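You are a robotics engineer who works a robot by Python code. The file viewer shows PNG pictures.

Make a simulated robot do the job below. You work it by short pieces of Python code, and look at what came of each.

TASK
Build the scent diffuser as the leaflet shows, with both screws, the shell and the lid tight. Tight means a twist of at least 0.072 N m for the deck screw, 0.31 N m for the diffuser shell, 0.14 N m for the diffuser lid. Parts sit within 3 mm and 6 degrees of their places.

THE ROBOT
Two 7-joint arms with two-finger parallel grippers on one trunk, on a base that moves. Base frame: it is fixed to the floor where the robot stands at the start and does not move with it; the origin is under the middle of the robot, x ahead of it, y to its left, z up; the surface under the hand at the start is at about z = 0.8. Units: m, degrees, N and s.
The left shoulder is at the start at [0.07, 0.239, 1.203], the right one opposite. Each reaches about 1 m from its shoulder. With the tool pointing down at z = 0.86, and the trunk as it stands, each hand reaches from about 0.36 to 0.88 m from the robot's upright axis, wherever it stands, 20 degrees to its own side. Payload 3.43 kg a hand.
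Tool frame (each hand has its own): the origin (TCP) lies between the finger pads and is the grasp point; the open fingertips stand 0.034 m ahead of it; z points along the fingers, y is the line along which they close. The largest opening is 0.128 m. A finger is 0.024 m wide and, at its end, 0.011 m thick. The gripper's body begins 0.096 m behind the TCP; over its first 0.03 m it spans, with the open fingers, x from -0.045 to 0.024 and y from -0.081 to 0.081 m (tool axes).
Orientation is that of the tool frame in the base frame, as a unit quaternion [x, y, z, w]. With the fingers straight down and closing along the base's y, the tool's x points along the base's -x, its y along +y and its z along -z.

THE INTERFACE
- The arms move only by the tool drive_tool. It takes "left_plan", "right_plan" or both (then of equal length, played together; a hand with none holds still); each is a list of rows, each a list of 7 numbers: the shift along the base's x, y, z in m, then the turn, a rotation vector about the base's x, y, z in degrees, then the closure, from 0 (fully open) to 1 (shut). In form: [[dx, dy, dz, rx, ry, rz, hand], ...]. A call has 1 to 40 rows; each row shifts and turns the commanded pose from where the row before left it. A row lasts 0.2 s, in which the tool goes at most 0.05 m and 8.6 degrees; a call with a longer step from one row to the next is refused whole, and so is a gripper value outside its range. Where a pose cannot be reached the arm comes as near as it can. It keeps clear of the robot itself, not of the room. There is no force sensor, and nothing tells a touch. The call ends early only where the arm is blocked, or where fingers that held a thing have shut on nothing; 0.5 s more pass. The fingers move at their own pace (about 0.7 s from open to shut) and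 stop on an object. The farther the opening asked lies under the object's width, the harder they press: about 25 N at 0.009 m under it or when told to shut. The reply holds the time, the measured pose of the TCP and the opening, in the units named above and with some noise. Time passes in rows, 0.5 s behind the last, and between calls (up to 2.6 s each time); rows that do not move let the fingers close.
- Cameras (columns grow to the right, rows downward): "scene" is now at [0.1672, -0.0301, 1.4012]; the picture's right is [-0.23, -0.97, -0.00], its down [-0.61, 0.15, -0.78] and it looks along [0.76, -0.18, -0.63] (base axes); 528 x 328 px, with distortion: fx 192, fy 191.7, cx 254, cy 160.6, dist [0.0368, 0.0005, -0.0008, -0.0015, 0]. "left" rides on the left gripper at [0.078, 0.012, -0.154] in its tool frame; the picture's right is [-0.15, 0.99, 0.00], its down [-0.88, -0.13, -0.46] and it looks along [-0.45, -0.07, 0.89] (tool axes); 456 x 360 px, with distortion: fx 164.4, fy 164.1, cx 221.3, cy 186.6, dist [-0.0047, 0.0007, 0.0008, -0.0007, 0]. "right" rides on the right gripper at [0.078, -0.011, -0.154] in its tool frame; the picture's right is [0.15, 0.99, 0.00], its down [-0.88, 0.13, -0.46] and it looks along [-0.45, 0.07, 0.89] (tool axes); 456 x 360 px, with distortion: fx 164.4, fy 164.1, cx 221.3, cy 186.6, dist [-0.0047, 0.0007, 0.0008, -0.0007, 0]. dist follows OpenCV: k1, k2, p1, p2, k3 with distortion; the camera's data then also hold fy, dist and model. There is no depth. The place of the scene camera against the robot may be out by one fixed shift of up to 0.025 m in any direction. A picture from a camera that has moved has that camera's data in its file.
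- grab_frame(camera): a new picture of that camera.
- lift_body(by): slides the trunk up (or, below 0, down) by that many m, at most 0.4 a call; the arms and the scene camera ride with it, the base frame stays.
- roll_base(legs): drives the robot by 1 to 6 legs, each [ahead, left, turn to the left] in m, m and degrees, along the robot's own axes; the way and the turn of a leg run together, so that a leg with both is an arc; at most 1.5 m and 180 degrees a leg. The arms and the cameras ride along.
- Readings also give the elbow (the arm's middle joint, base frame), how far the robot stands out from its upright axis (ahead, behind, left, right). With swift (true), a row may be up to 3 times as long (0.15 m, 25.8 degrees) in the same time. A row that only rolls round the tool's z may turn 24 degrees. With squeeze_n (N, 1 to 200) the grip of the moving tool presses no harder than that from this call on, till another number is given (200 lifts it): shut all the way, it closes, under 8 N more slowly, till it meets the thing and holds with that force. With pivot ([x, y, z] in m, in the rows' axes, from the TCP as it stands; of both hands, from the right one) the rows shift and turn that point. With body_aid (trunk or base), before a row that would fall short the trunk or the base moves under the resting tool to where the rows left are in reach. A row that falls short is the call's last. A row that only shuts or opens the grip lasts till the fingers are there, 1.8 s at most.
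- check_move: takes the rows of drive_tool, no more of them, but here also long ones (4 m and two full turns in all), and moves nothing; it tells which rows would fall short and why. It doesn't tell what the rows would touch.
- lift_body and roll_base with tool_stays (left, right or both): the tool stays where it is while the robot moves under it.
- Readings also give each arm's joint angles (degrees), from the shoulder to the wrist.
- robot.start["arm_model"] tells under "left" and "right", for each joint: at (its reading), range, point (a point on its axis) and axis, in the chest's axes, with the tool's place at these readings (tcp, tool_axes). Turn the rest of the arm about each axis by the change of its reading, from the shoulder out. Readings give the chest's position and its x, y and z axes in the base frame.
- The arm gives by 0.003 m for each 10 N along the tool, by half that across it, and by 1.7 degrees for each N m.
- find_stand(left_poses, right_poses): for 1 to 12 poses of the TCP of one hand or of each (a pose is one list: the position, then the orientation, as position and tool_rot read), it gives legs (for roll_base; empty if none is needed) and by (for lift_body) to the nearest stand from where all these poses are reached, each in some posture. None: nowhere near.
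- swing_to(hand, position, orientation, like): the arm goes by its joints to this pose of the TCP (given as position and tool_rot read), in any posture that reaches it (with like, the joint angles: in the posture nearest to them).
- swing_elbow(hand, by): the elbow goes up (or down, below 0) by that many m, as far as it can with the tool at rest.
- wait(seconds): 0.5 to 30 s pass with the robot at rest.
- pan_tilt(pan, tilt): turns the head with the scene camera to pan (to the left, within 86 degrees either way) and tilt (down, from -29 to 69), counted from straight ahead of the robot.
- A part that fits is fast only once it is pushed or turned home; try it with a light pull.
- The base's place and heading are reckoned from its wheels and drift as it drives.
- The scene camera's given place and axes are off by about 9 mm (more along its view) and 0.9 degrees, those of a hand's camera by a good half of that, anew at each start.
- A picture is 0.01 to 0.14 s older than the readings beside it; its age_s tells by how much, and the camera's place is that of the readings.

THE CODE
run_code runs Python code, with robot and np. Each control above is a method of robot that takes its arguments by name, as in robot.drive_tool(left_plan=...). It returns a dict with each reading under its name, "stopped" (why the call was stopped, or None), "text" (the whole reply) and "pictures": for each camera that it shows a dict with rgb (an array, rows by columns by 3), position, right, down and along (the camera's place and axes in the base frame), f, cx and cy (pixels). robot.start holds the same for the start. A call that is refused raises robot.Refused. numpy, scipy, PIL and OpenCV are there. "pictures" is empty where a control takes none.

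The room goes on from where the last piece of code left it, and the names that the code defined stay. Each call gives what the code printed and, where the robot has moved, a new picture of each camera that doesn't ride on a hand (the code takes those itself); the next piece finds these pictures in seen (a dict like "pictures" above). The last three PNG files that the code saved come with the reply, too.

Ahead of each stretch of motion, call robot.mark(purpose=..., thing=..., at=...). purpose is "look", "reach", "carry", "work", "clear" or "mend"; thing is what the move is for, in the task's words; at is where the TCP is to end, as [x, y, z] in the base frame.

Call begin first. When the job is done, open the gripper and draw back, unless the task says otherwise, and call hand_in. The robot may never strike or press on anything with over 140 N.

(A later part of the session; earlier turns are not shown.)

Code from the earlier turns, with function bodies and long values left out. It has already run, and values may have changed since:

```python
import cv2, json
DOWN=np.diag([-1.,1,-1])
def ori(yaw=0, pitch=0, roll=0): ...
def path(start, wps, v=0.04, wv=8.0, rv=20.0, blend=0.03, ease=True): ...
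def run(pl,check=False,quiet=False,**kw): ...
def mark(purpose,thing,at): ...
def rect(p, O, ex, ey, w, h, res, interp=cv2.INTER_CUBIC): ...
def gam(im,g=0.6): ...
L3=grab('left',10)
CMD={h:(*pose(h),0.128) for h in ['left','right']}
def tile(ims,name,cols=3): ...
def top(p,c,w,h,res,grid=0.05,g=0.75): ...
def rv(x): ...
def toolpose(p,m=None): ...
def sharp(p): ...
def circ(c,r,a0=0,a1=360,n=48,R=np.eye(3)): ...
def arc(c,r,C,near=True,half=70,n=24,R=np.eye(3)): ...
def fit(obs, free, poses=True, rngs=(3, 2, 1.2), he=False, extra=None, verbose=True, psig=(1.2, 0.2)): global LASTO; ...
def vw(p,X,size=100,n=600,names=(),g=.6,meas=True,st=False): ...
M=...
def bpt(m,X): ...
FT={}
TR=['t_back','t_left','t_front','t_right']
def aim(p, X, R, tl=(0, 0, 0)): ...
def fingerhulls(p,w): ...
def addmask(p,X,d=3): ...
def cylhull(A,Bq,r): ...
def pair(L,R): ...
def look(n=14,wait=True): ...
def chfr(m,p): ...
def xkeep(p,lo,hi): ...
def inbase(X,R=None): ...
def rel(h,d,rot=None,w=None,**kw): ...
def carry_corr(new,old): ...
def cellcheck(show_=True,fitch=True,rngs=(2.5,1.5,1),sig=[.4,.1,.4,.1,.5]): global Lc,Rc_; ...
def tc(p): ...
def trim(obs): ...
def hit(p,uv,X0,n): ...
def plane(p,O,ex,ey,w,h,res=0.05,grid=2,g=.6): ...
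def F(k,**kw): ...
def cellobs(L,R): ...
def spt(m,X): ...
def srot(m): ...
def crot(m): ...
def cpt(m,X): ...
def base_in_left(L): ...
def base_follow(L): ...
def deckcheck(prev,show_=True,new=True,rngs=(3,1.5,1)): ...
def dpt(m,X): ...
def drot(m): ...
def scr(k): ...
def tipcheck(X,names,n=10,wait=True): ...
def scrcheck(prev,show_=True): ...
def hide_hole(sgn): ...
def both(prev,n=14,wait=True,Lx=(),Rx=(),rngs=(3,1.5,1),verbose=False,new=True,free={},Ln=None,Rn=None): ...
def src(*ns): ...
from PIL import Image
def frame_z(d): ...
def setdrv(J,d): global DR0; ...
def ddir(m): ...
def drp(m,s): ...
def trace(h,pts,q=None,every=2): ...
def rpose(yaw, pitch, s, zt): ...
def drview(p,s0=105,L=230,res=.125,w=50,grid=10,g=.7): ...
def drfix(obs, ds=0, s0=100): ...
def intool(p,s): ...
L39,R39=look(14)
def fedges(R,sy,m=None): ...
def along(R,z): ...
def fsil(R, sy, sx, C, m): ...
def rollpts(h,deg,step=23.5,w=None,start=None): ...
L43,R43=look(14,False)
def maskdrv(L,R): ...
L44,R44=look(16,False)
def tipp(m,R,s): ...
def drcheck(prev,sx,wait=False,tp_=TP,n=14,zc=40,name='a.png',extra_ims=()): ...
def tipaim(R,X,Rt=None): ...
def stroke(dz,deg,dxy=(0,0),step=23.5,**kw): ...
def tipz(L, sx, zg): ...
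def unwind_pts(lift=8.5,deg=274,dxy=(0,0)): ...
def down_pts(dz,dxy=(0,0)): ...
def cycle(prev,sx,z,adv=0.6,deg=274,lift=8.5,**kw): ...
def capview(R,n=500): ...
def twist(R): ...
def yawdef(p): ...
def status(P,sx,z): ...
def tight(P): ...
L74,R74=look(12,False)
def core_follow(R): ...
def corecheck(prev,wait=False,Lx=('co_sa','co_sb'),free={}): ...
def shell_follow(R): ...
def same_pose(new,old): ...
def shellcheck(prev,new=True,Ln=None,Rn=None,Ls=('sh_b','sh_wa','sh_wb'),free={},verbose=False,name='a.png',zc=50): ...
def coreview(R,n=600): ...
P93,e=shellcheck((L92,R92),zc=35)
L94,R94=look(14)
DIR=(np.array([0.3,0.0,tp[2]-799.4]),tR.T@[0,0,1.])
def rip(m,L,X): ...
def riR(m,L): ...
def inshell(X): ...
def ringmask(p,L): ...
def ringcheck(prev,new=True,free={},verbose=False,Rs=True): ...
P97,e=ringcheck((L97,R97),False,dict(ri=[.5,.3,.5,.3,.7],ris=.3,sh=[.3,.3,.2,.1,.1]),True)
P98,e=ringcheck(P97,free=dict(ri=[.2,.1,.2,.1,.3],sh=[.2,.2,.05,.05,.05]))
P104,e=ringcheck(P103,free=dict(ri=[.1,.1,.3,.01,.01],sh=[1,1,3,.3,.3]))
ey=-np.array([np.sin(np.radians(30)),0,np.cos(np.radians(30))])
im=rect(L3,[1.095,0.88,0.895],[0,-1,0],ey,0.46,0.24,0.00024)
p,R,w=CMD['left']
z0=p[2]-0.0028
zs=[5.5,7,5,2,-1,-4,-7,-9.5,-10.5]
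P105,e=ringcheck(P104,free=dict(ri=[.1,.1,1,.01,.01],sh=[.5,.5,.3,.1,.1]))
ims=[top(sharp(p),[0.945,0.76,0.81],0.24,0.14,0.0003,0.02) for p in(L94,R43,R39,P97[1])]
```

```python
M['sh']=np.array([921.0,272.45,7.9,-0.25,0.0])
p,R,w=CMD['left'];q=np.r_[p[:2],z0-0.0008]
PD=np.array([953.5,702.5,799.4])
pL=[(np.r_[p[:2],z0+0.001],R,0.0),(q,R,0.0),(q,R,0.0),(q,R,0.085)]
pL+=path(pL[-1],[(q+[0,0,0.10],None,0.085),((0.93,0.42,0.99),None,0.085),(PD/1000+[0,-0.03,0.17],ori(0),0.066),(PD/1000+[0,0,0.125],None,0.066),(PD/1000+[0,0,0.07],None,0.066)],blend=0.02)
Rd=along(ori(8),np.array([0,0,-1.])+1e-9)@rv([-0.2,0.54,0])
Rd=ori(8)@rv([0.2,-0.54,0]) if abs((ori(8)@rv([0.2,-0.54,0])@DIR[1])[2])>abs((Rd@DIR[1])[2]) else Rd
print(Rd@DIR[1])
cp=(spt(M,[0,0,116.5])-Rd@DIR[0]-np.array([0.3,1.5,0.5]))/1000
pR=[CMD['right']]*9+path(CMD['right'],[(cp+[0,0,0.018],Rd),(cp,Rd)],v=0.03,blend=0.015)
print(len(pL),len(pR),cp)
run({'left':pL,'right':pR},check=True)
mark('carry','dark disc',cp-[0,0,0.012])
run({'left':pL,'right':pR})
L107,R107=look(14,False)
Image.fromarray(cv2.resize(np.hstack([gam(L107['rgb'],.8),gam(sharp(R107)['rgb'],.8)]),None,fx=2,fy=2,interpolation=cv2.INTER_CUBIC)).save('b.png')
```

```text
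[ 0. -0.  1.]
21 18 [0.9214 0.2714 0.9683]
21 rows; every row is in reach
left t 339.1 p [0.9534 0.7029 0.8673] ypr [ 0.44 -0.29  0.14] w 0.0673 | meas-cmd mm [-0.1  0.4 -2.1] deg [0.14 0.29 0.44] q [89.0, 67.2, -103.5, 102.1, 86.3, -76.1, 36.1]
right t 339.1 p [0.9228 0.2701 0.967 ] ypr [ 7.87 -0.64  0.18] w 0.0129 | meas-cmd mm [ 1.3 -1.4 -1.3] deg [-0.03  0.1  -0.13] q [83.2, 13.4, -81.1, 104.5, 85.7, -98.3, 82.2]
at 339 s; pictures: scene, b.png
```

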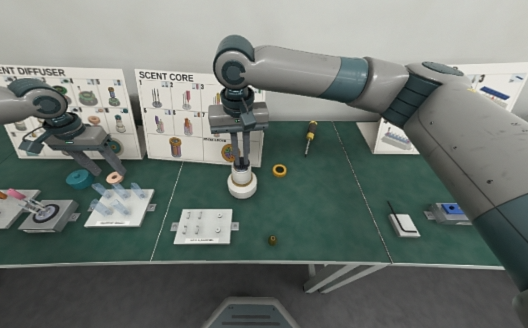

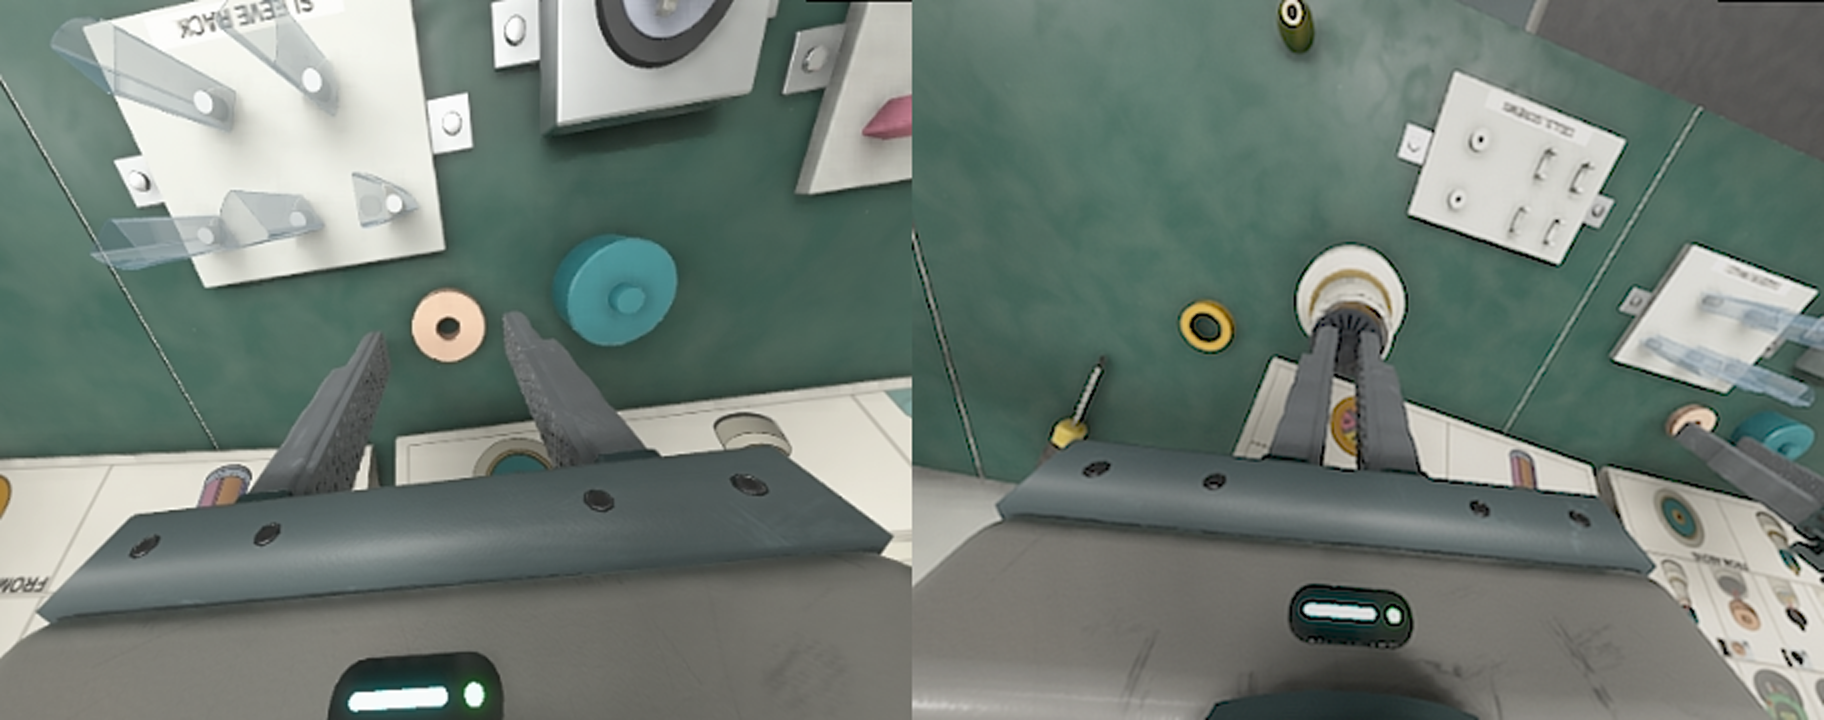

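```python
M['di']=np.array([0.3,0.0,45.0]);M['dis']=np.array([23.7,4.0])
DIROT=along(np.eye(3),DIR[1]*-1+1e-9)@DOWN
def dip(m,R,X):
    tp,tR=toolpose(R,m);return tp+(m['di']+np.array(X,float)@DIROT.T)@tR.T
FT['di_o']=dict(f=lambda m,C,p:arc(dip(m,p['R'],[0,0,m['dis'][1]-.3]),m['dis'][0],C,False,88,60,toolpose(p['R'],m)[1]@DIROT),wt=(1,-1.6,.6),abs=True,th=3)
FT['di_b']=dict(f=lambda m,C,p:arc(dip(m,p['R'],[0,0,.3]),m['dis'][0],C,True,88,40,toolpose(p['R'],m)[1]@DIROT),wt=(1,-1.6,.6),abs=True,th=3)
La,Ra=P98;pair(La,Ra);ringmask(La,La);ringmask(Ra,La)
M['ri']=np.array([1.27,0.03,34.4,0.1,0.94])
SHL=['sh_b','sh_wa','sh_wb']
M[R107['key']]=M[Ra['key']].copy()
fit([(R107,TR+['or_o','or_i']+SHL)],{},rngs=(3,2,1.2),verbose=False)
fit([(La,TR+['or_o','or_i','sc_i']+SHL+['di_o','di_b']),(Ra,TR+['or_o','or_i']+SHL+['di_o','di_b']),(R107,TR+['or_o','or_i']+SHL+[F('di_b',wt=(1,1,1))])],dict(di=[1,.3,1],dis=[.4,.6]),rngs=(2,1.2,1))
print(inshell(dip(M,R107,[0,0,0])),tc(R107))
rim=[spt(M,circ([0,0,112],r,n=40)[0]) for r in(26.7,)]
tile([vw(La,dip(M,Ra,[0,0,2]),70,620,['di_o','di_b'],g=.7),vw(Ra,dip(M,Ra,[0,0,2]),70,620,['di_o','di_b'],g=.7),vw(R107,dip(M,R107,[0,0,2]),90,620,['di_o','di_b']+rim+SHL,g=.9)],'a.png',3)
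```

```text
di [-0.99 -0.1  44.44] +- [0.23 0.13 0.55]
dis [23.74  4.98] +- [0.11 0.36]
P258 [-0.41  0.5   0.56 -0.21  0.06  0.21] +- [0.23 0.21 0.34 0.08 0.1  0.05]
P259 [-0.08  0.58 -0.2  -0.16 -0.14 -0.07] +- [0.37 0.31 0.53 0.08 0.09 0.05]
P277 [ 0.34  0.86 -0.24 -0.12 -0.14 -0.05] +- [0.39 0.33 0.22 0.11 0.13 0.04]
P258 left t_back:20/0.11 t_left:7/0.13 t_front:0/0.00 t_right:12/0.22 or_o:8/0.21 or_i:7/0.13 sc_i:22/0.22 sh_b:28/0.10 sh_wa:12/0.02 sh_wb:12/0.06 di_o:14/0.14 di_b:37/0.17
P259 right t_back:20/0.08 t_left:13/0.04 t_front:20/0.07 t_right:13/0.04 or_o:15/0.23 or_i:16/0.09 sh_b:30/0.10 sh_wa:12/0.10 sh_wb:12/0.14 di_o:5/0.04 di_b:32/0.12
P277 right t_back:20/0.07 t_left:13/0.04 t_front:20/0.07 t_right:13/0.07 or_o:24/0.05 or_i:24/0.08 sh_b:30/0.15 sh_wa:12/0.04 sh_wb:12/0.01 di_b:27/0.27
[  2.6842  -2.021  115.0091] [ 1.7 -0.5 -1.5]
at 339 s; pictures: a.png
```

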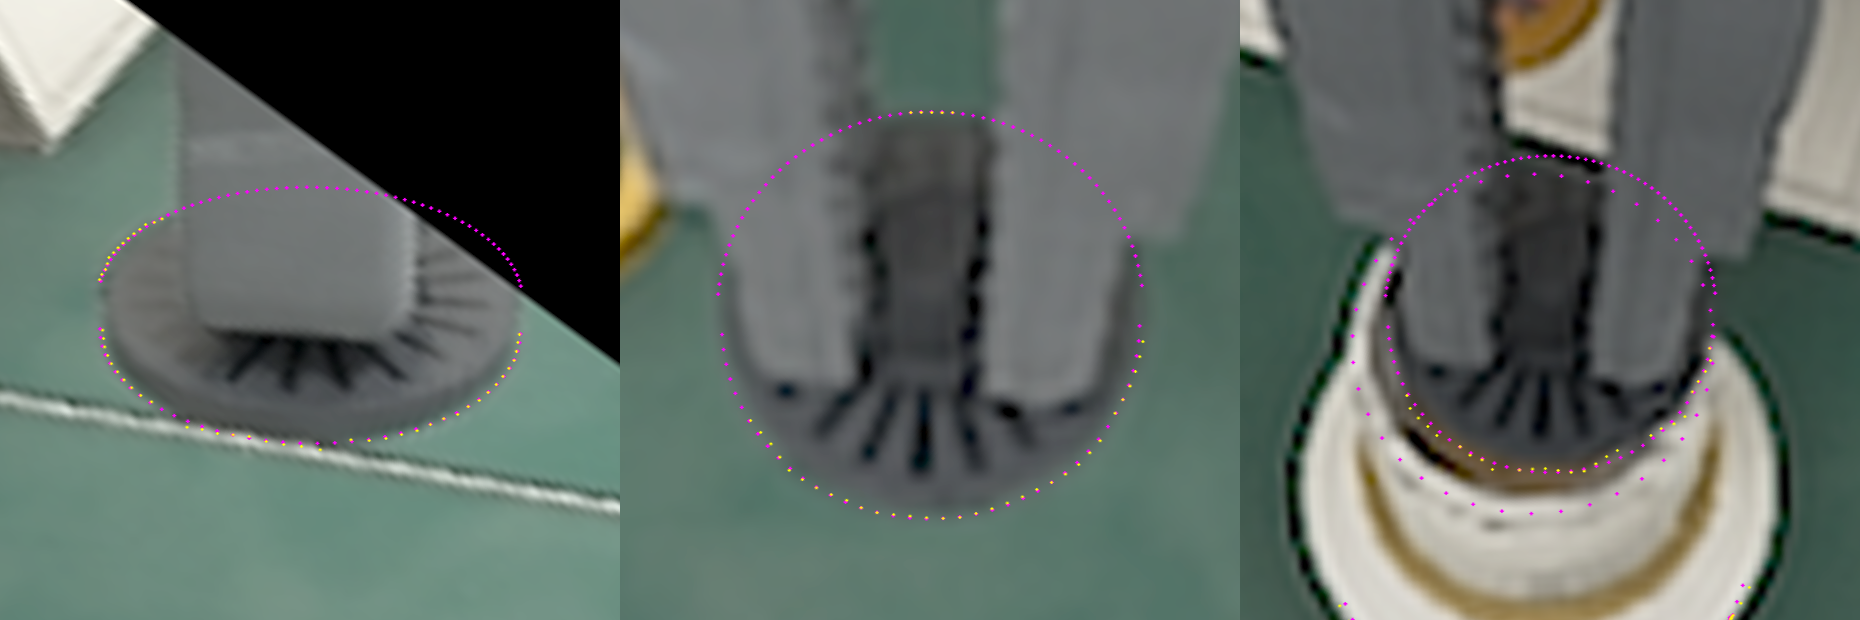

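```python
M['pd']=np.array([953.5,702.5,0.,0,0]);M['pds']=np.array([23.5,10.5,7.2])
def ppt(m,X): return np.array([m['pd'][0],m['pd'][1],m['zt']+m['pd'][2]])+np.array(X,float)@rv([m['pd'][3],m['pd'][4],0]).T
def prot(m): return rv([m['pd'][3],m['pd'][4],0])
FT['pd_o']=dict(f=lambda m,C,p:arc(ppt(m,[0,0,m['pds'][1]]),m['pds'][0],C,False,85,36,prot(m)),wt=(1,.3,.3),abs=True)
FT['pd_n']=dict(f=lambda m,C,p:arc(ppt(m,[0,0,m['pds'][1]]),m['pds'][0],C,True,50,20,prot(m)),wt=(1,1,1),abs=True,rng=.8)
FT['pd_b']=dict(f=lambda m,C,p:arc(ppt(m,[0,0,0]),m['pds'][0],C,True,60,24,prot(m)),wt=(1,-.3,0),abs=True)
FT['pd_i']=dict(f=lambda m,C,p:circ(ppt(m,[0,0,m['pds'][1]]),m['pds'][2],n=24,R=prot(m)),wt=(1,1,1),abs=True)
PDF=['pd_o','pd_n','pd_b','pd_i']
M['ld']=np.array([937.,797.,0.,0,0]);M['lds']=np.array([29.5,28,8.,38.])
def lrot(m): return rv([m['ld'][3],m['ld'][4],0])
def lpt(m,X): return np.array([m['ld'][0],m['ld'][1],m['zt']+m['ld'][2]])+np.array(X,float)@lrot(m).T
TW=(-.3,.3,1)
FT['ld_o']=dict(f=lambda m,C,p:arc(lpt(m,[0,0,m['lds'][1]]),m['lds'][0],C,False,85,36,lrot(m)),wt=TW,abs=True)
FT['ld_n']=dict(f=lambda m,C,p:arc(lpt(m,[0,0,m['lds'][1]]),m['lds'][0],C,True,60,24,lrot(m)),wt=(1,1,1),abs=True,th=5)
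FT['ld_b']=dict(f=lambda m,C,p:arc(lpt(m,[0,0,0]),m['lds'][0],C,True,65,24,lrot(m)),wt=(-1,0,1),abs=True,th=4)
FT['ld_s']=dict(f=lambda m,C,p:arc(lpt(m,[0,0,m['lds'][3]]),m['lds'][2],C,True,70,14,lrot(m)),wt=(1,1,1),abs=True,th=4)
FT['ld_sb']=dict(f=lambda m,C,p:arc(lpt(m,[0,0,m['lds'][1]]),m['lds'][2],C,True,60,14,lrot(m)),wt=(1,1,1),abs=True,th=4)
LDF=['ld_o','ld_n','ld_b','ld_s','ld_sb']
fit([(L107,PDF+LDF),(L94,TR+['sh_b','sh_wa','sh_na','sh_nb']+PDF),(R107,TR+['or_o','or_i']+SHL+PDF[:3]+LDF[:3]),(R43,PDF[:2]+['pd_i']+LDF[1:3])],dict(pd=[3,3,.01,.01,.01],pds=1,ld=[5,5,.01,.01,.01],lds=[1,3,1,4]),poses=[L107],rngs=(4,3,2,1.2,1))
print(tc(L107))
tile([vw(L107,ppt(M,[0,0,5]),70,600,PDF,g=.8),vw(L94,ppt(M,[0,0,5]),70,600,PDF,g=.8),vw(R107,ppt(M,[0,0,5]),70,600,PDF,g=.8),vw(L107,lpt(M,[0,0,15]),90,600,LDF,g=.7),vw(R107,lpt(M,[0,0,15]),90,600,LDF,g=.7),vw(R43,lpt(M,[0,0,15]),90,600,LDF,g=.7)],'a.png',3)
```

```text
pd [952.86 702.94   0.     0.    -0.  ] +- [0.15 0.2  0.01 0.01 0.01]
pds [22.94 10.38  7.82] +- [0.08 0.17 0.11]
ld [941.02 800.86  -0.    -0.    -0.  ] +- [0.28 0.48 0.01 0.01 0.01]
lds [29.37 28.07  7.3  28.37] +- [0.17 0.3  0.16 0.53]
P276 [-0.46 -1.93 -1.46 -0.14 -0.05  0.31] +- [0.28 0.28 0.54 0.18 0.17 0.15]
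P276 left pd_o:36/0.09 pd_n:20/0.10 pd_b:6/0.75 pd_i:24/0.10 ld_o:36/0.10 ld_n:24/0.09 ld_b:23/0.13 ld_s:14/0.07 ld_sb:14/0.12
P250 left t_back:20/0.08 t_left:7/0.10 t_front:0/0.00 t_right:11/0.05 sh_b:23/0.61 sh_wa:12/0.16 sh_na:12/0.27 sh_nb:12/0.58 pd_o:11/0.43 pd_n:19/0.12 pd_b:24/0.30 pd_i:16/0.28
P277 right t_back:20/0.07 t_left:13/0.04 t_front:20/0.07 t_right:13/0.07 or_o:24/0.05 or_i:24/0.08 sh_b:30/0.15 sh_wa:12/0.04 sh_wb:12/0.01 pd_o:14/0.22 pd_n:20/0.38 pd_b:24/0.14 ld_o:21/0.04 ld_n:14/0.43 ld_b:9/0.68
P132 right pd_o:36/0.21 pd_n:20/0.35 pd_i:24/0.34 ld_n:21/0.16 ld_b:0/0.00
[-0.6 -1.6 -3.6]
at 339 s; pictures: a.png
```

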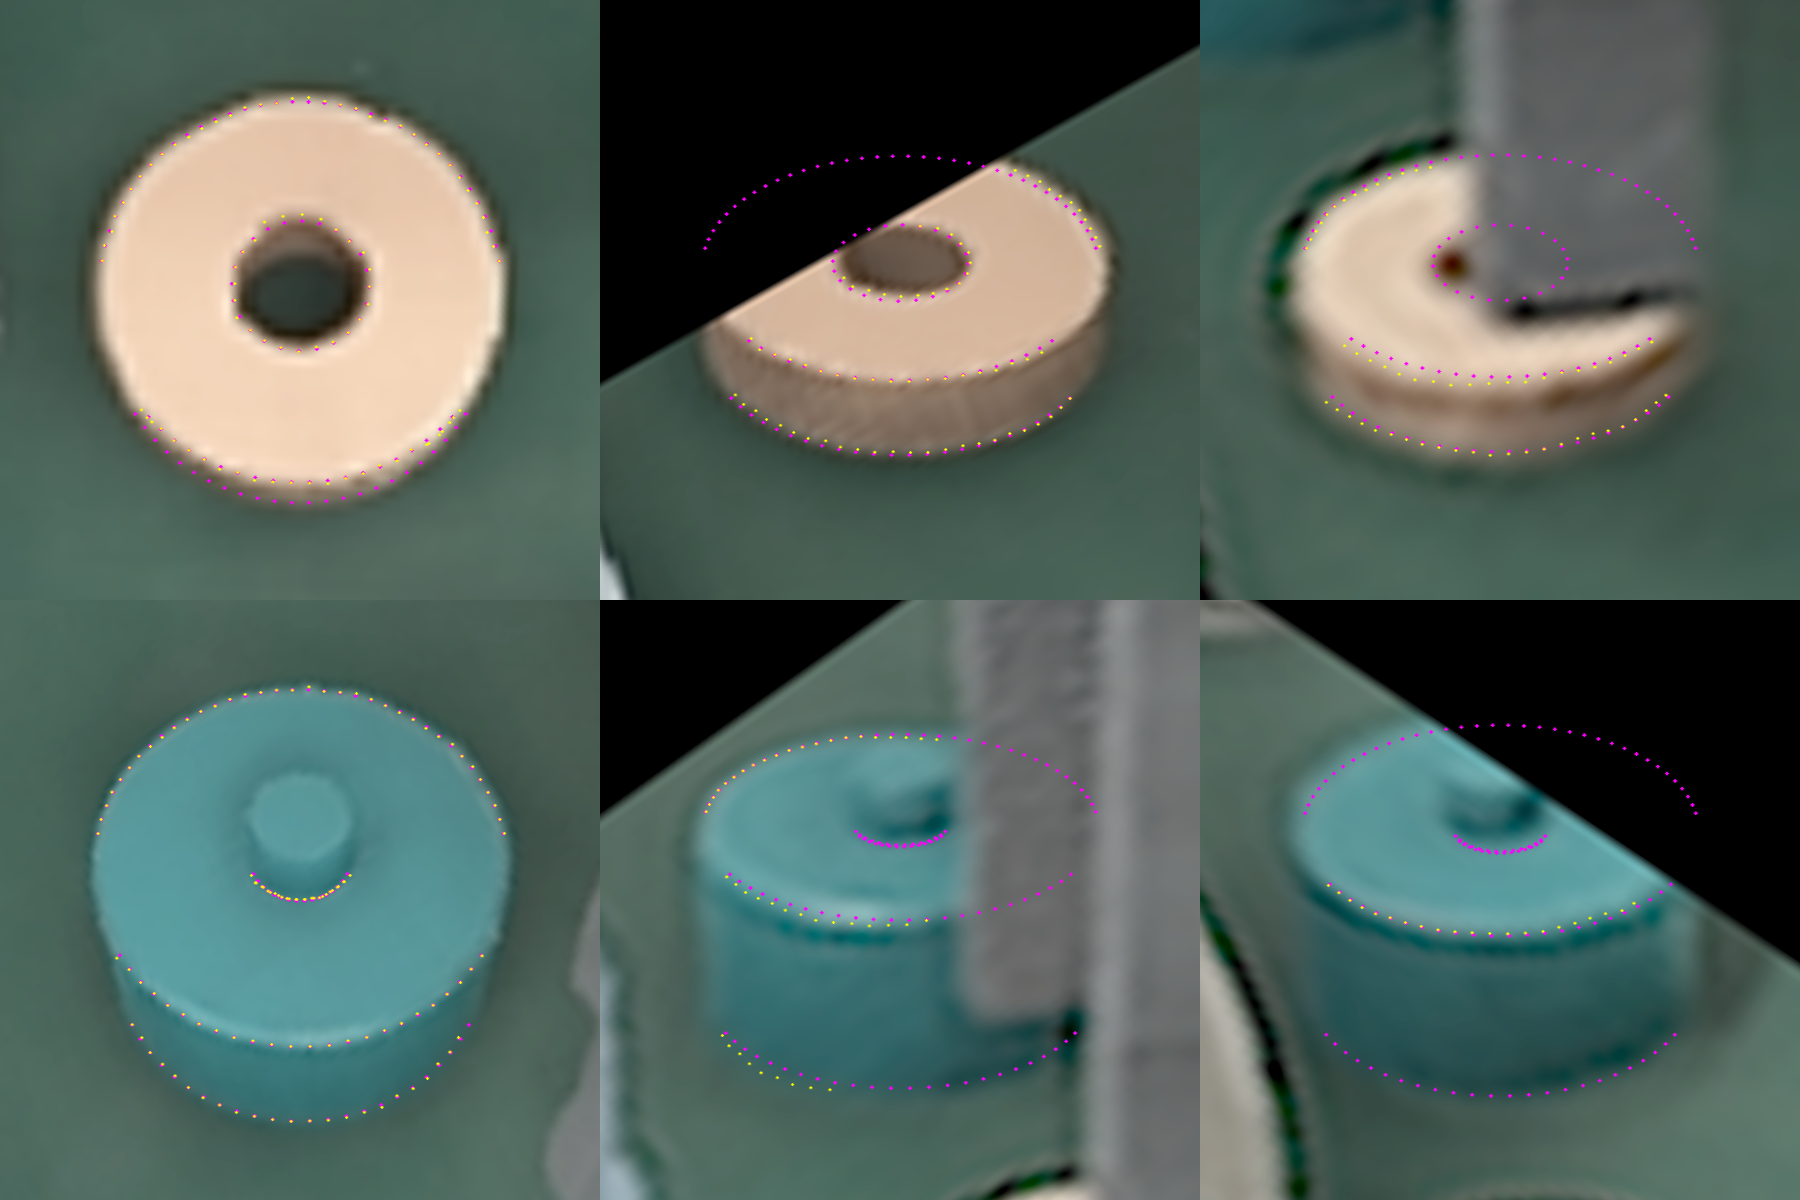

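```python
M['lds'][3]=37.5
lp,lR=aim(L107,ppt(M,[0,0,4.5]),ori(0),(0,0,34));lp[2]=0.8385;lp[0]-=0.0006;lp[1]-=0.0005;print(lp)
pL=path(CMD['left'],[(lp,lR,0.06)],v=0.012)
p,R,w=CMD['right'];pR=[(p+np.array([-2.1,1.4,-1.0])/1000,R,w)]
run({'left':pL,'right':pR})
def disccheck(prev,new=True):
    L,R=look(14,False) if new else prev
    if new: carry_corr((L,R),prev);pair(L,R)
    fit([(R,TR+['or_o','or_i']+SHL)],{},rngs=(3,2,1.2),verbose=False)
    e=inshell(dip(M,R,[0,0,0]));print('disc',e.round(2),tc(R))
    rim=[spt(M,circ([0,0,112],r,n=40)[0]) for r in(26.7,)]
    return (L,R),e,vw(R,dip(M,R,[0,0,2]),80,900,['di_b']+rim+SHL,g=.9)
P108,e,im=disccheck((L107,R107))
fit([(P108[0],PDF+LDF),(L107,PDF+LDF)],dict(pd=[1,1,.01,.01,.01],pds=.5,ld=[1,1,.01,.01,.01],lds=[.5,1,.5,1]),rngs=(3,2,1.2,1))
tp,tR=toolpose(P108[0]);print(tR.T@(ppt(M,[0,0,0])-tp),tc(P108[0]))
tile([im,vw(P108[1],ppt(M,[0,0,10]),100,900,[fedges(P108[0],1),fedges(P108[0],-1)]+PDF,g=.8)],'a.png',2)
```

```text
[0.9528 0.704  0.8385]
left t 340.3 p [0.9533 0.7039 0.8389] ypr [-0.9   0.11  0.04] w 0.0594 | meas-cmd mm [ 0.5 -0.1  0.4] deg [ 0.04  0.14 -0.15] q [85.7, 66.8, -103.9, 101.1, 84.4, -72.6, 34.9]
right t 340.3 p [0.9211 0.272  0.9656] ypr [ 7.87 -0.64  0.18] w 0.0129 | meas-cmd mm [ 1.7 -0.8 -1.7] deg [-0.03  0.1  -0.13] q [83.1, 13.2, -81.2, 104.8, 85.7, -98.3, 82.7]
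disc [ -0.21  -0.37 114.21] [ 0.9 -0.2 -1.3]
pd [953.25 703.53   0.     0.    -0.  ] +- [0.57 0.56 0.01 0.01 0.01]
pds [23.02 10.37  7.83] +- [0.12 0.39 0.1 ]
ld [942.08 801.96  -0.    -0.    -0.  ] +- [0.58 0.61 0.01 0.01 0.01]
lds [29.55 28.34  7.11 38.94] +- [0.15 0.3  0.11 0.39]
P278 [-1.79 -0.94 -1.51 -0.18 -0.02  0.11] +- [0.58 0.56 0.7  0.15 0.16 0.15]
P276 [-0.27 -1.46 -0.55 -0.    0.03 -0.03] +- [0.59 0.58 0.81 0.16 0.17 0.15]
P278 left pd_o:36/0.10 pd_n:20/0.10 pd_b:10/0.08 pd_i:24/0.20 ld_o:36/0.13 ld_n:24/0.07 ld_b:17/0.11 ld_s:14/0.15 ld_sb:14/0.14
P276 left pd_o:36/0.11 pd_n:20/0.09 pd_b:6/0.76 pd_i:24/0.10 ld_o:36/0.10 ld_n:24/0.07 ld_b:23/0.09 ld_s:14/0.14 ld_sb:14/0.12
[-1.6547  0.6434 37.9921] [-1.3 -1.  -1.1]
at 340 s; pictures: scene, a.png
```

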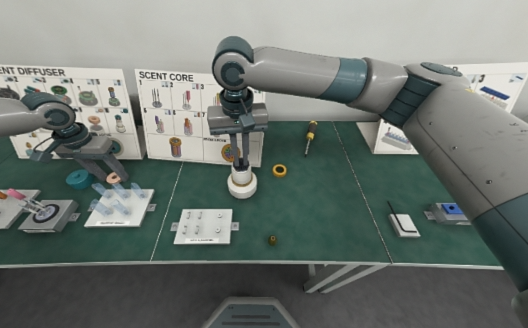

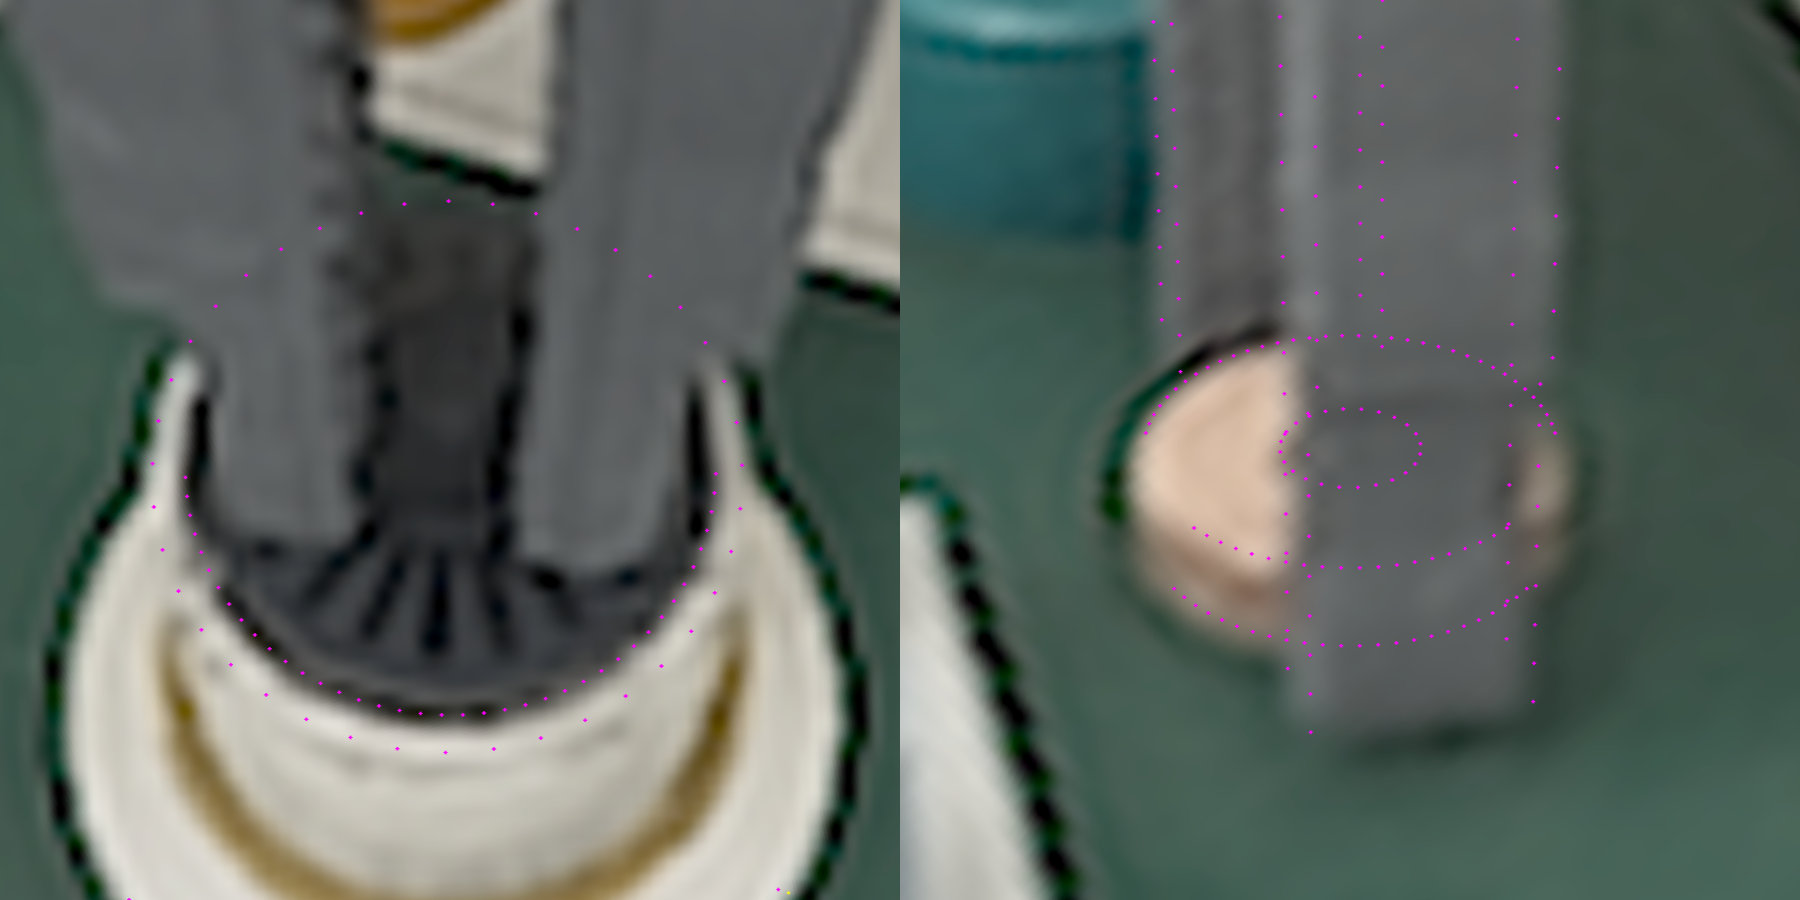

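```python
p,R,w=CMD['right'];pR=[(p+np.array([0.1,0.2,-z])/1000,R,w) for z in(1.5,3.5,5.5,7.2)]
lp=lp+[0.0012,0.0004,0];pL=[(lp,lR,0.056)]*2+[(lp,lR,0.0)]*2
run({'left':pL,'right':pR})
P109,e,im=disccheck(P108)
tile([im,vw(P109[0],ppt(M,[0,0,10]),80,900,PDF,g=.8)],'a.png',2)
```

```text
left t 341.6 p [0.9542 0.7052 0.8388] ypr [-0.9 -0.   0. ] w 0.045 | meas-cmd mm [0.2 0.8 0.3] deg [ 0.    0.25 -0.15] q [85.8, 66.7, -103.8, 100.6, 84.8, -72.8, 34.5]
right t 341.6 p [0.9206 0.2719 0.9589] ypr [ 7.87 -0.64  0.18] w 0.0129 | meas-cmd mm [ 1.1 -1.1 -1.2] deg [-0.03  0.1  -0.13] q [82.6, 13.1, -81.6, 104.7, 85.0, -97.9, 82.6]
disc [  0.06   0.27 107.43] [ 1.   0.2 -0.9]
at 342 s; pictures: scene, a.png
```

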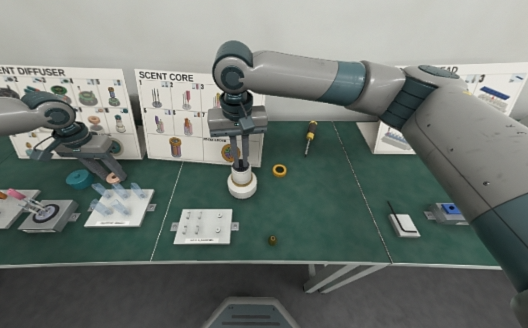

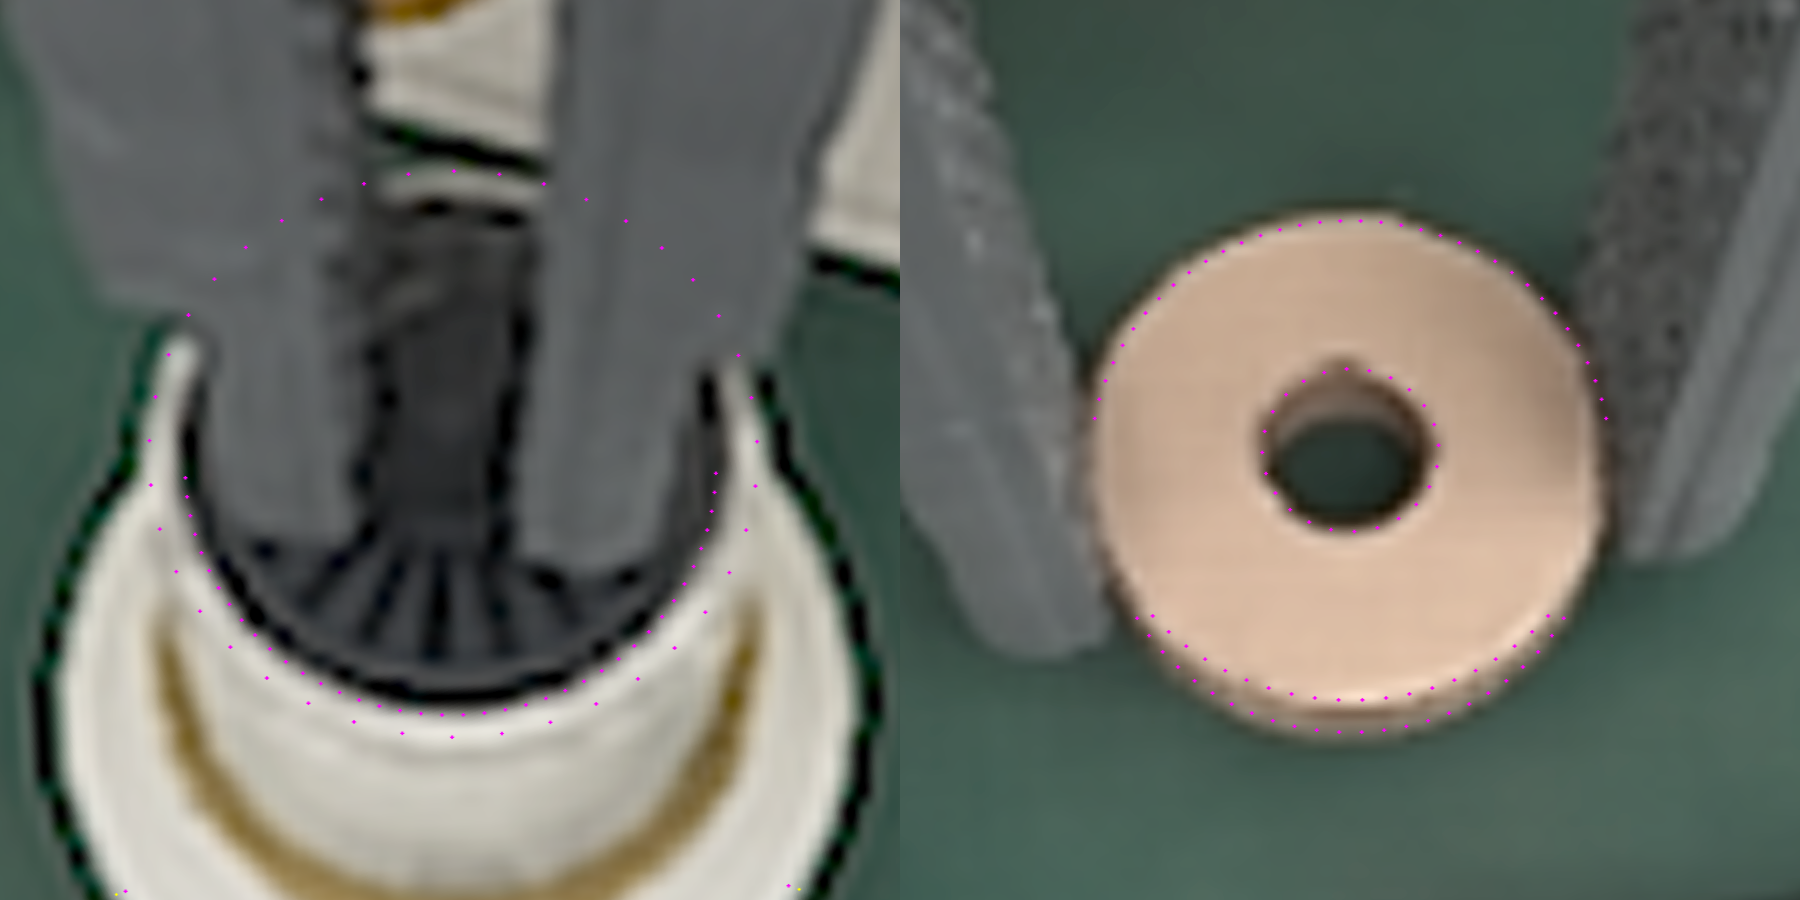

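```python
mark('work','dark disc',CMD['right'][0]-[0,0,0.0034])
rel('right',[0,0,-9.6],v=0.003)
P110,e,im1=disccheck(P109)
dz=tc(P110[1])[2]+0.9
rel('right',[0,0,dz+3.5],v=0.003)
L111,R111=look(14,False);carry_corr((L111,R111),P110);pair(L111,R111)
SH0=M['sh'].copy()
fit([(R111,TR+['or_o','or_i']+SHL+['sh_t'])],dict(sh=[2,1,3,.3,.3]),rngs=(3,2,1.2))
print(inshell(dip(M,R111,[0,0,0])),tc(R111))
X=dip(M,R111,[0,0,2]);im2=vw(R111,X,80,900,['di_b']+SHL,g=.9)
tile([im1,im2],'a.png',2)
```

```text
right t 342.7 p [0.9212 0.2722 0.9556] ypr [ 7.87 -0.53  0.21] w 0.0129 | meas-cmd mm [ 1.8 -0.8  5.1] deg [ 0.01 -0.01 -0.13] q [82.3, 13.1, -81.8, 104.5, 84.5, -97.8, 82.4]
disc [  0.6    0.14 104.16] [1.5 0.  5.4]
right t 344.0 p [0.9208 0.2737 0.9594] ypr [ 7.87 -0.64  0.18] w 0.0129 | meas-cmd mm [ 1.3  0.7 -0.9] deg [-0.03  0.1  -0.13] q [82.5, 13.1, -81.5, 104.6, 84.9, -98.0, 82.5]
sh [921.04 272.22   8.54  -0.22   0.05] +- [0.2  0.21 1.14 0.28 0.27]
P285 [ 0.18 -0.58 -1.03 -0.05 -0.12 -0.03] +- [0.42 0.36 0.2  0.11 0.13 0.04]
P285 right t_back:20/0.10 t_left:13/0.06 t_front:20/0.05 t_right:13/0.10 or_o:24/0.05 or_i:24/0.09 sh_b:30/0.17 sh_wa:12/0.04 sh_wb:12/0.02 sh_t:2/0.10
[  0.4132   0.5687 105.9951] [ 1.5  0.1 -1.9]
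at 344 s; pictures: scene, a.png
```

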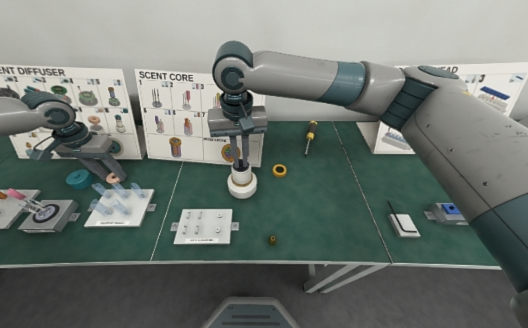

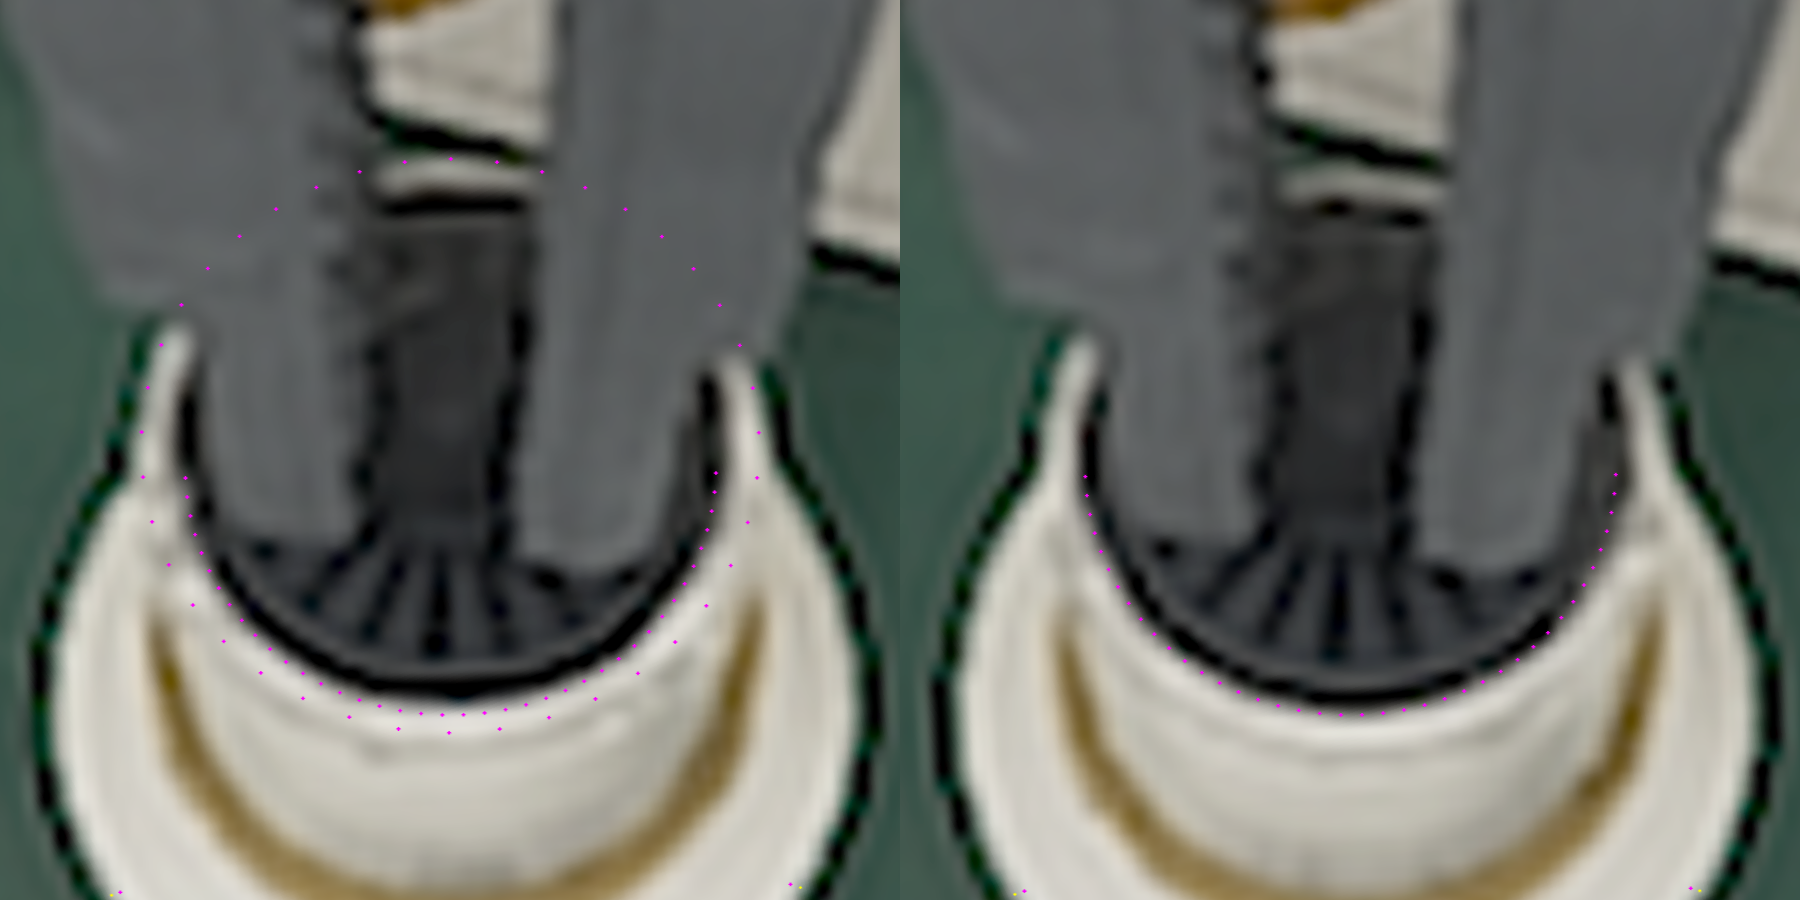

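```python
M['sh']=SH0.copy()
M['nz']=np.array([745.,180.,0.,0,0]);M['nzs']=np.array([12,10,6,30.])
def nrot(m): return rv([m['nz'][3],m['nz'][4],0])
def npt(m,X): return np.array([m['nz'][0],m['nz'][1],m['zt']+m['nz'][2]])+np.array(X,float)@nrot(m).T
X,res=trim([(P97[0],(np.array([255,45])+.5)/2-.5),(P97[1],(np.array([1571-912,131])+.5)/2-.5),(L44,(np.array([687,203])+.5)/2-.5)]);print(X,res)
M['nz'][:2]=X[:2];M['nzs'][3]=X[2]-M['zt']
def nzw(): return [npt(M,circ([0,0,z],r,n=24)[0]) for z,r in((0,M['nzs'][0]),(M['nzs'][1],M['nzs'][0]),(M['nzs'][3],M['nzs'][2]))]
tile([vw(p,npt(M,[0,0,14]),50,600,nzw(),g=.6) for p in(L44,L39,P97[0],P97[1],P93[0],L74)],'a.png',3)
```

```text
[747.5203 182.2162 825.3547] [array([-0.2,  0.3]), array([ 0.6, -0.4]), array([-0.4,  0.3])]
at 344 s; pictures: a.png
```

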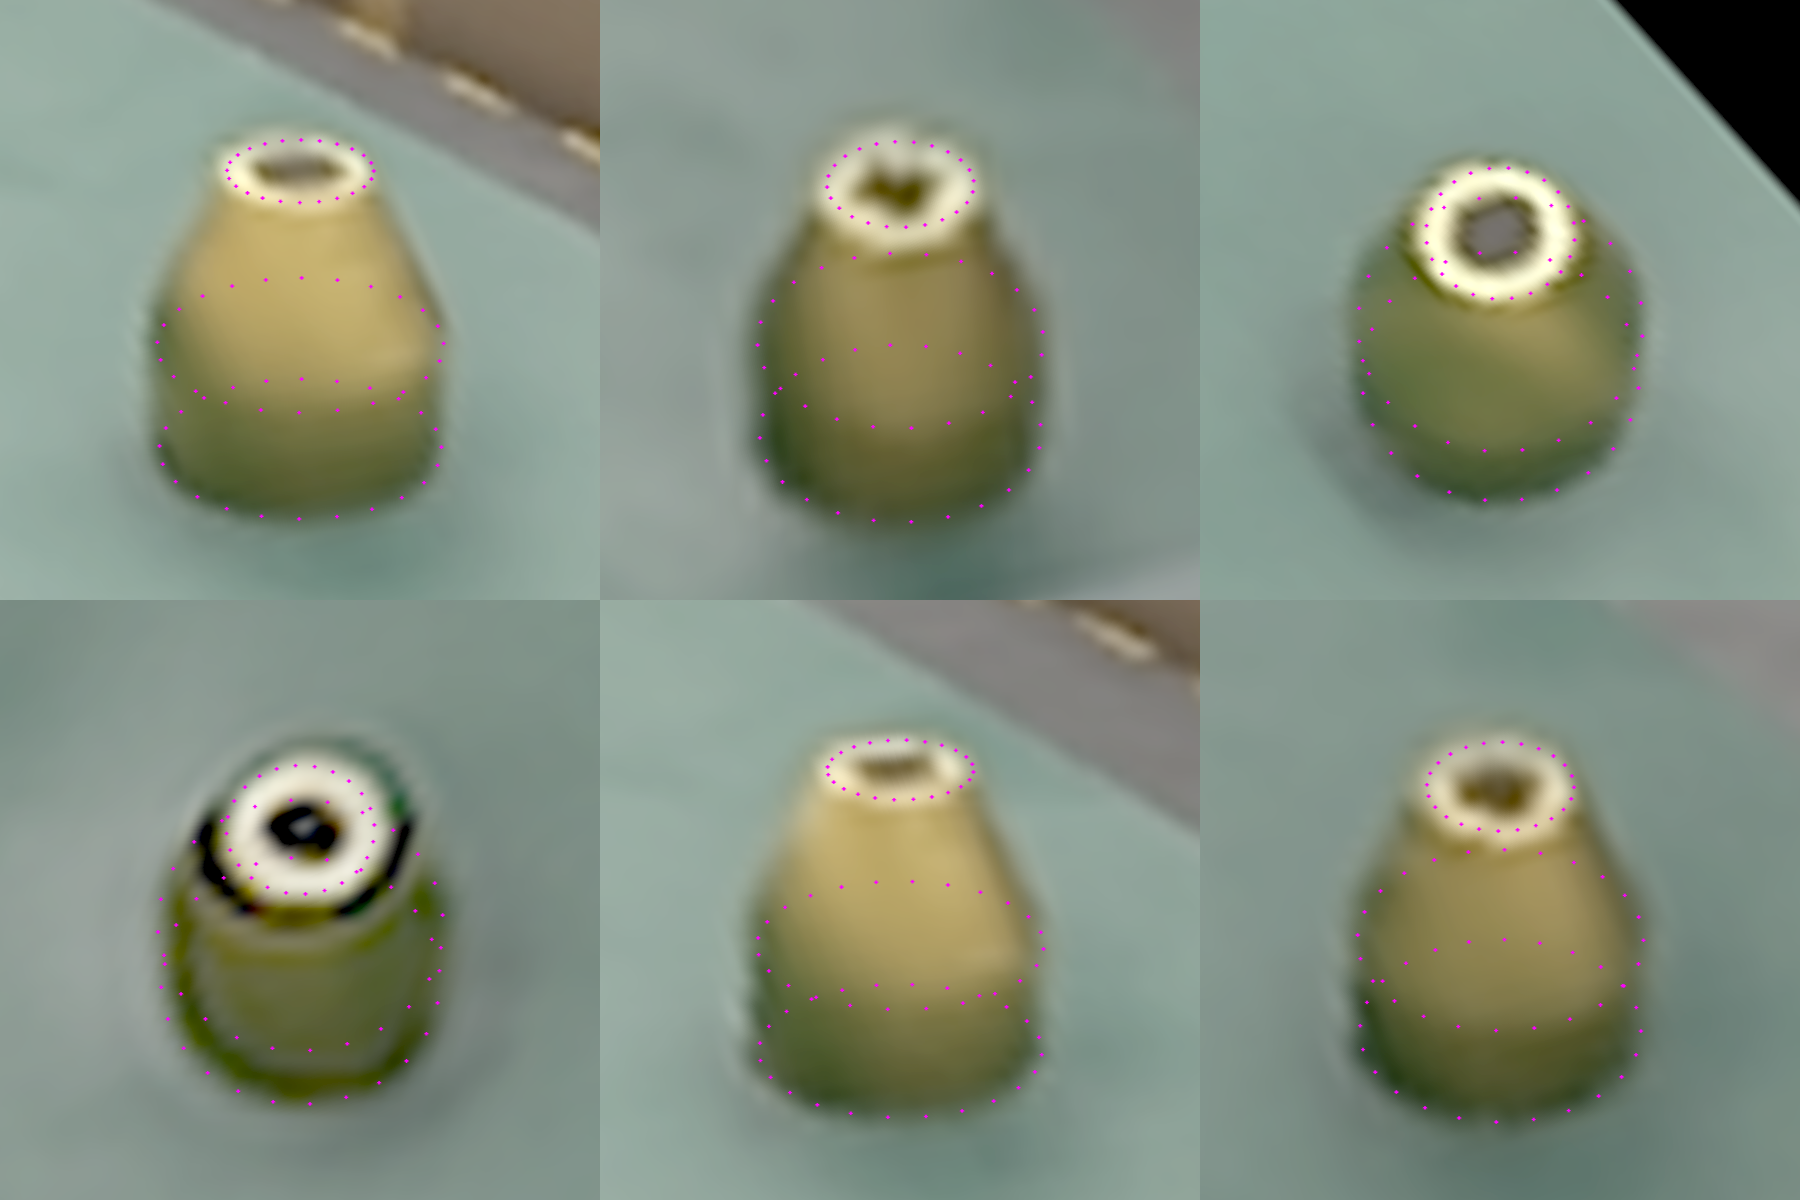

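```python
M['nzs'][:]=[12.2,11,6.3,26]
p,R,w=CMD['right'];q=p-[0,0,0.0044]
pR=[(p-[0,0,0.003],R,0.0),(q,R,0.0),(q,R,0.0),(q,R,0.024)]
NZ=npt(M,[0,0,0])/1000
pR+=path(pR[-1],[(q+[0,0,0.04],None,0.024),((0.83,0.225,0.985),ori(8),0.04),(NZ+[0,0,0.115],None,0.042),(NZ+[0,0,0.07],None,0.042)],blend=0.012)
run({'right':pR},check=True);trace('right',pR,every=30)
mark('reach','brass nozzle',NZ+[0,0,0.036])
run({'right':pR})
L112,R112=look(14,False);same_pose(L112,P109[0])
FT['nz_t']=dict(f=lambda m,C,p:circ(npt(m,[0,0,m['nzs'][3]]),m['nzs'][2],n=20,R=nrot(m)),wt=(1,1,1),abs=True)
FT['nz_b']=dict(f=lambda m,C,p:arc(npt(m,[0,0,0]),m['nzs'][0],C,True,80,20,nrot(m)),wt=(.5,.2,-1),abs=True,th=4)
fit([(R112,TR+['or_o','or_i','nz_t','nz_b']+SHL)],dict(nz=[.5,.5,.01,.01,.01]),rngs=(3,2,1.2));print(tc(R112))
Image.fromarray(cv2.resize(gam(sharp(R112)['rgb'],.8),None,fx=2,fy=2,interpolation=cv2.INTER_CUBIC)).save('b.png')
tile([vw(R112,npt(M,[0,0,14]),60,700,['nz_t','nz_b'],g=.7)],'a.png',1)
```

```text
13 rows; every row is in reach
0 [0.919 0.273 0.957] [ 8. -1.  0.] [ 82.  13. -82. 104.  85. -98.  82.] 0.0000 elbow [ 0.89 -0.06  1.15] wrist [0.92 0.27 1.19]
12 [0.748 0.182 0.869] [ 8. -0.  0.] [ 71.  24. -90. 138.  72. -97. 105.] 0.0000 elbow [ 0.85 -0.14  1.07] wrist [0.75 0.18 1.11]
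right t 347.2 p [0.7489 0.1837 0.8676] ypr [ 7.73 -0.03  0.11] w 0.0429 | meas-cmd mm [ 1.4  1.5 -1.8] deg [ 0.11  0.04 -0.27] q [75.6, 23.2, -94.0, 138.5, 73.8, -93.3, 107.1]
nz [747.53 182.77   0.    -0.     0.  ] +- [0.35 0.32 0.01 0.01 0.01]
P287 [ 0.78 -0.13  1.1   0.14 -0.01 -0.08] +- [0.41 0.34 0.64 0.11 0.15 0.1 ]
P287 right t_back:12/0.08 t_left:13/0.02 t_front:20/0.13 t_right:7/0.07 or_o:0/0.00 or_i:0/0.00 nz_t:18/0.27 nz_b:20/0.06 sh_b:0/0.00 sh_wa:0/0.00 sh_wb:0/0.00
[ 2.2  1.4 -0.7]
at 347 s; pictures: scene, b.png, a.png
```

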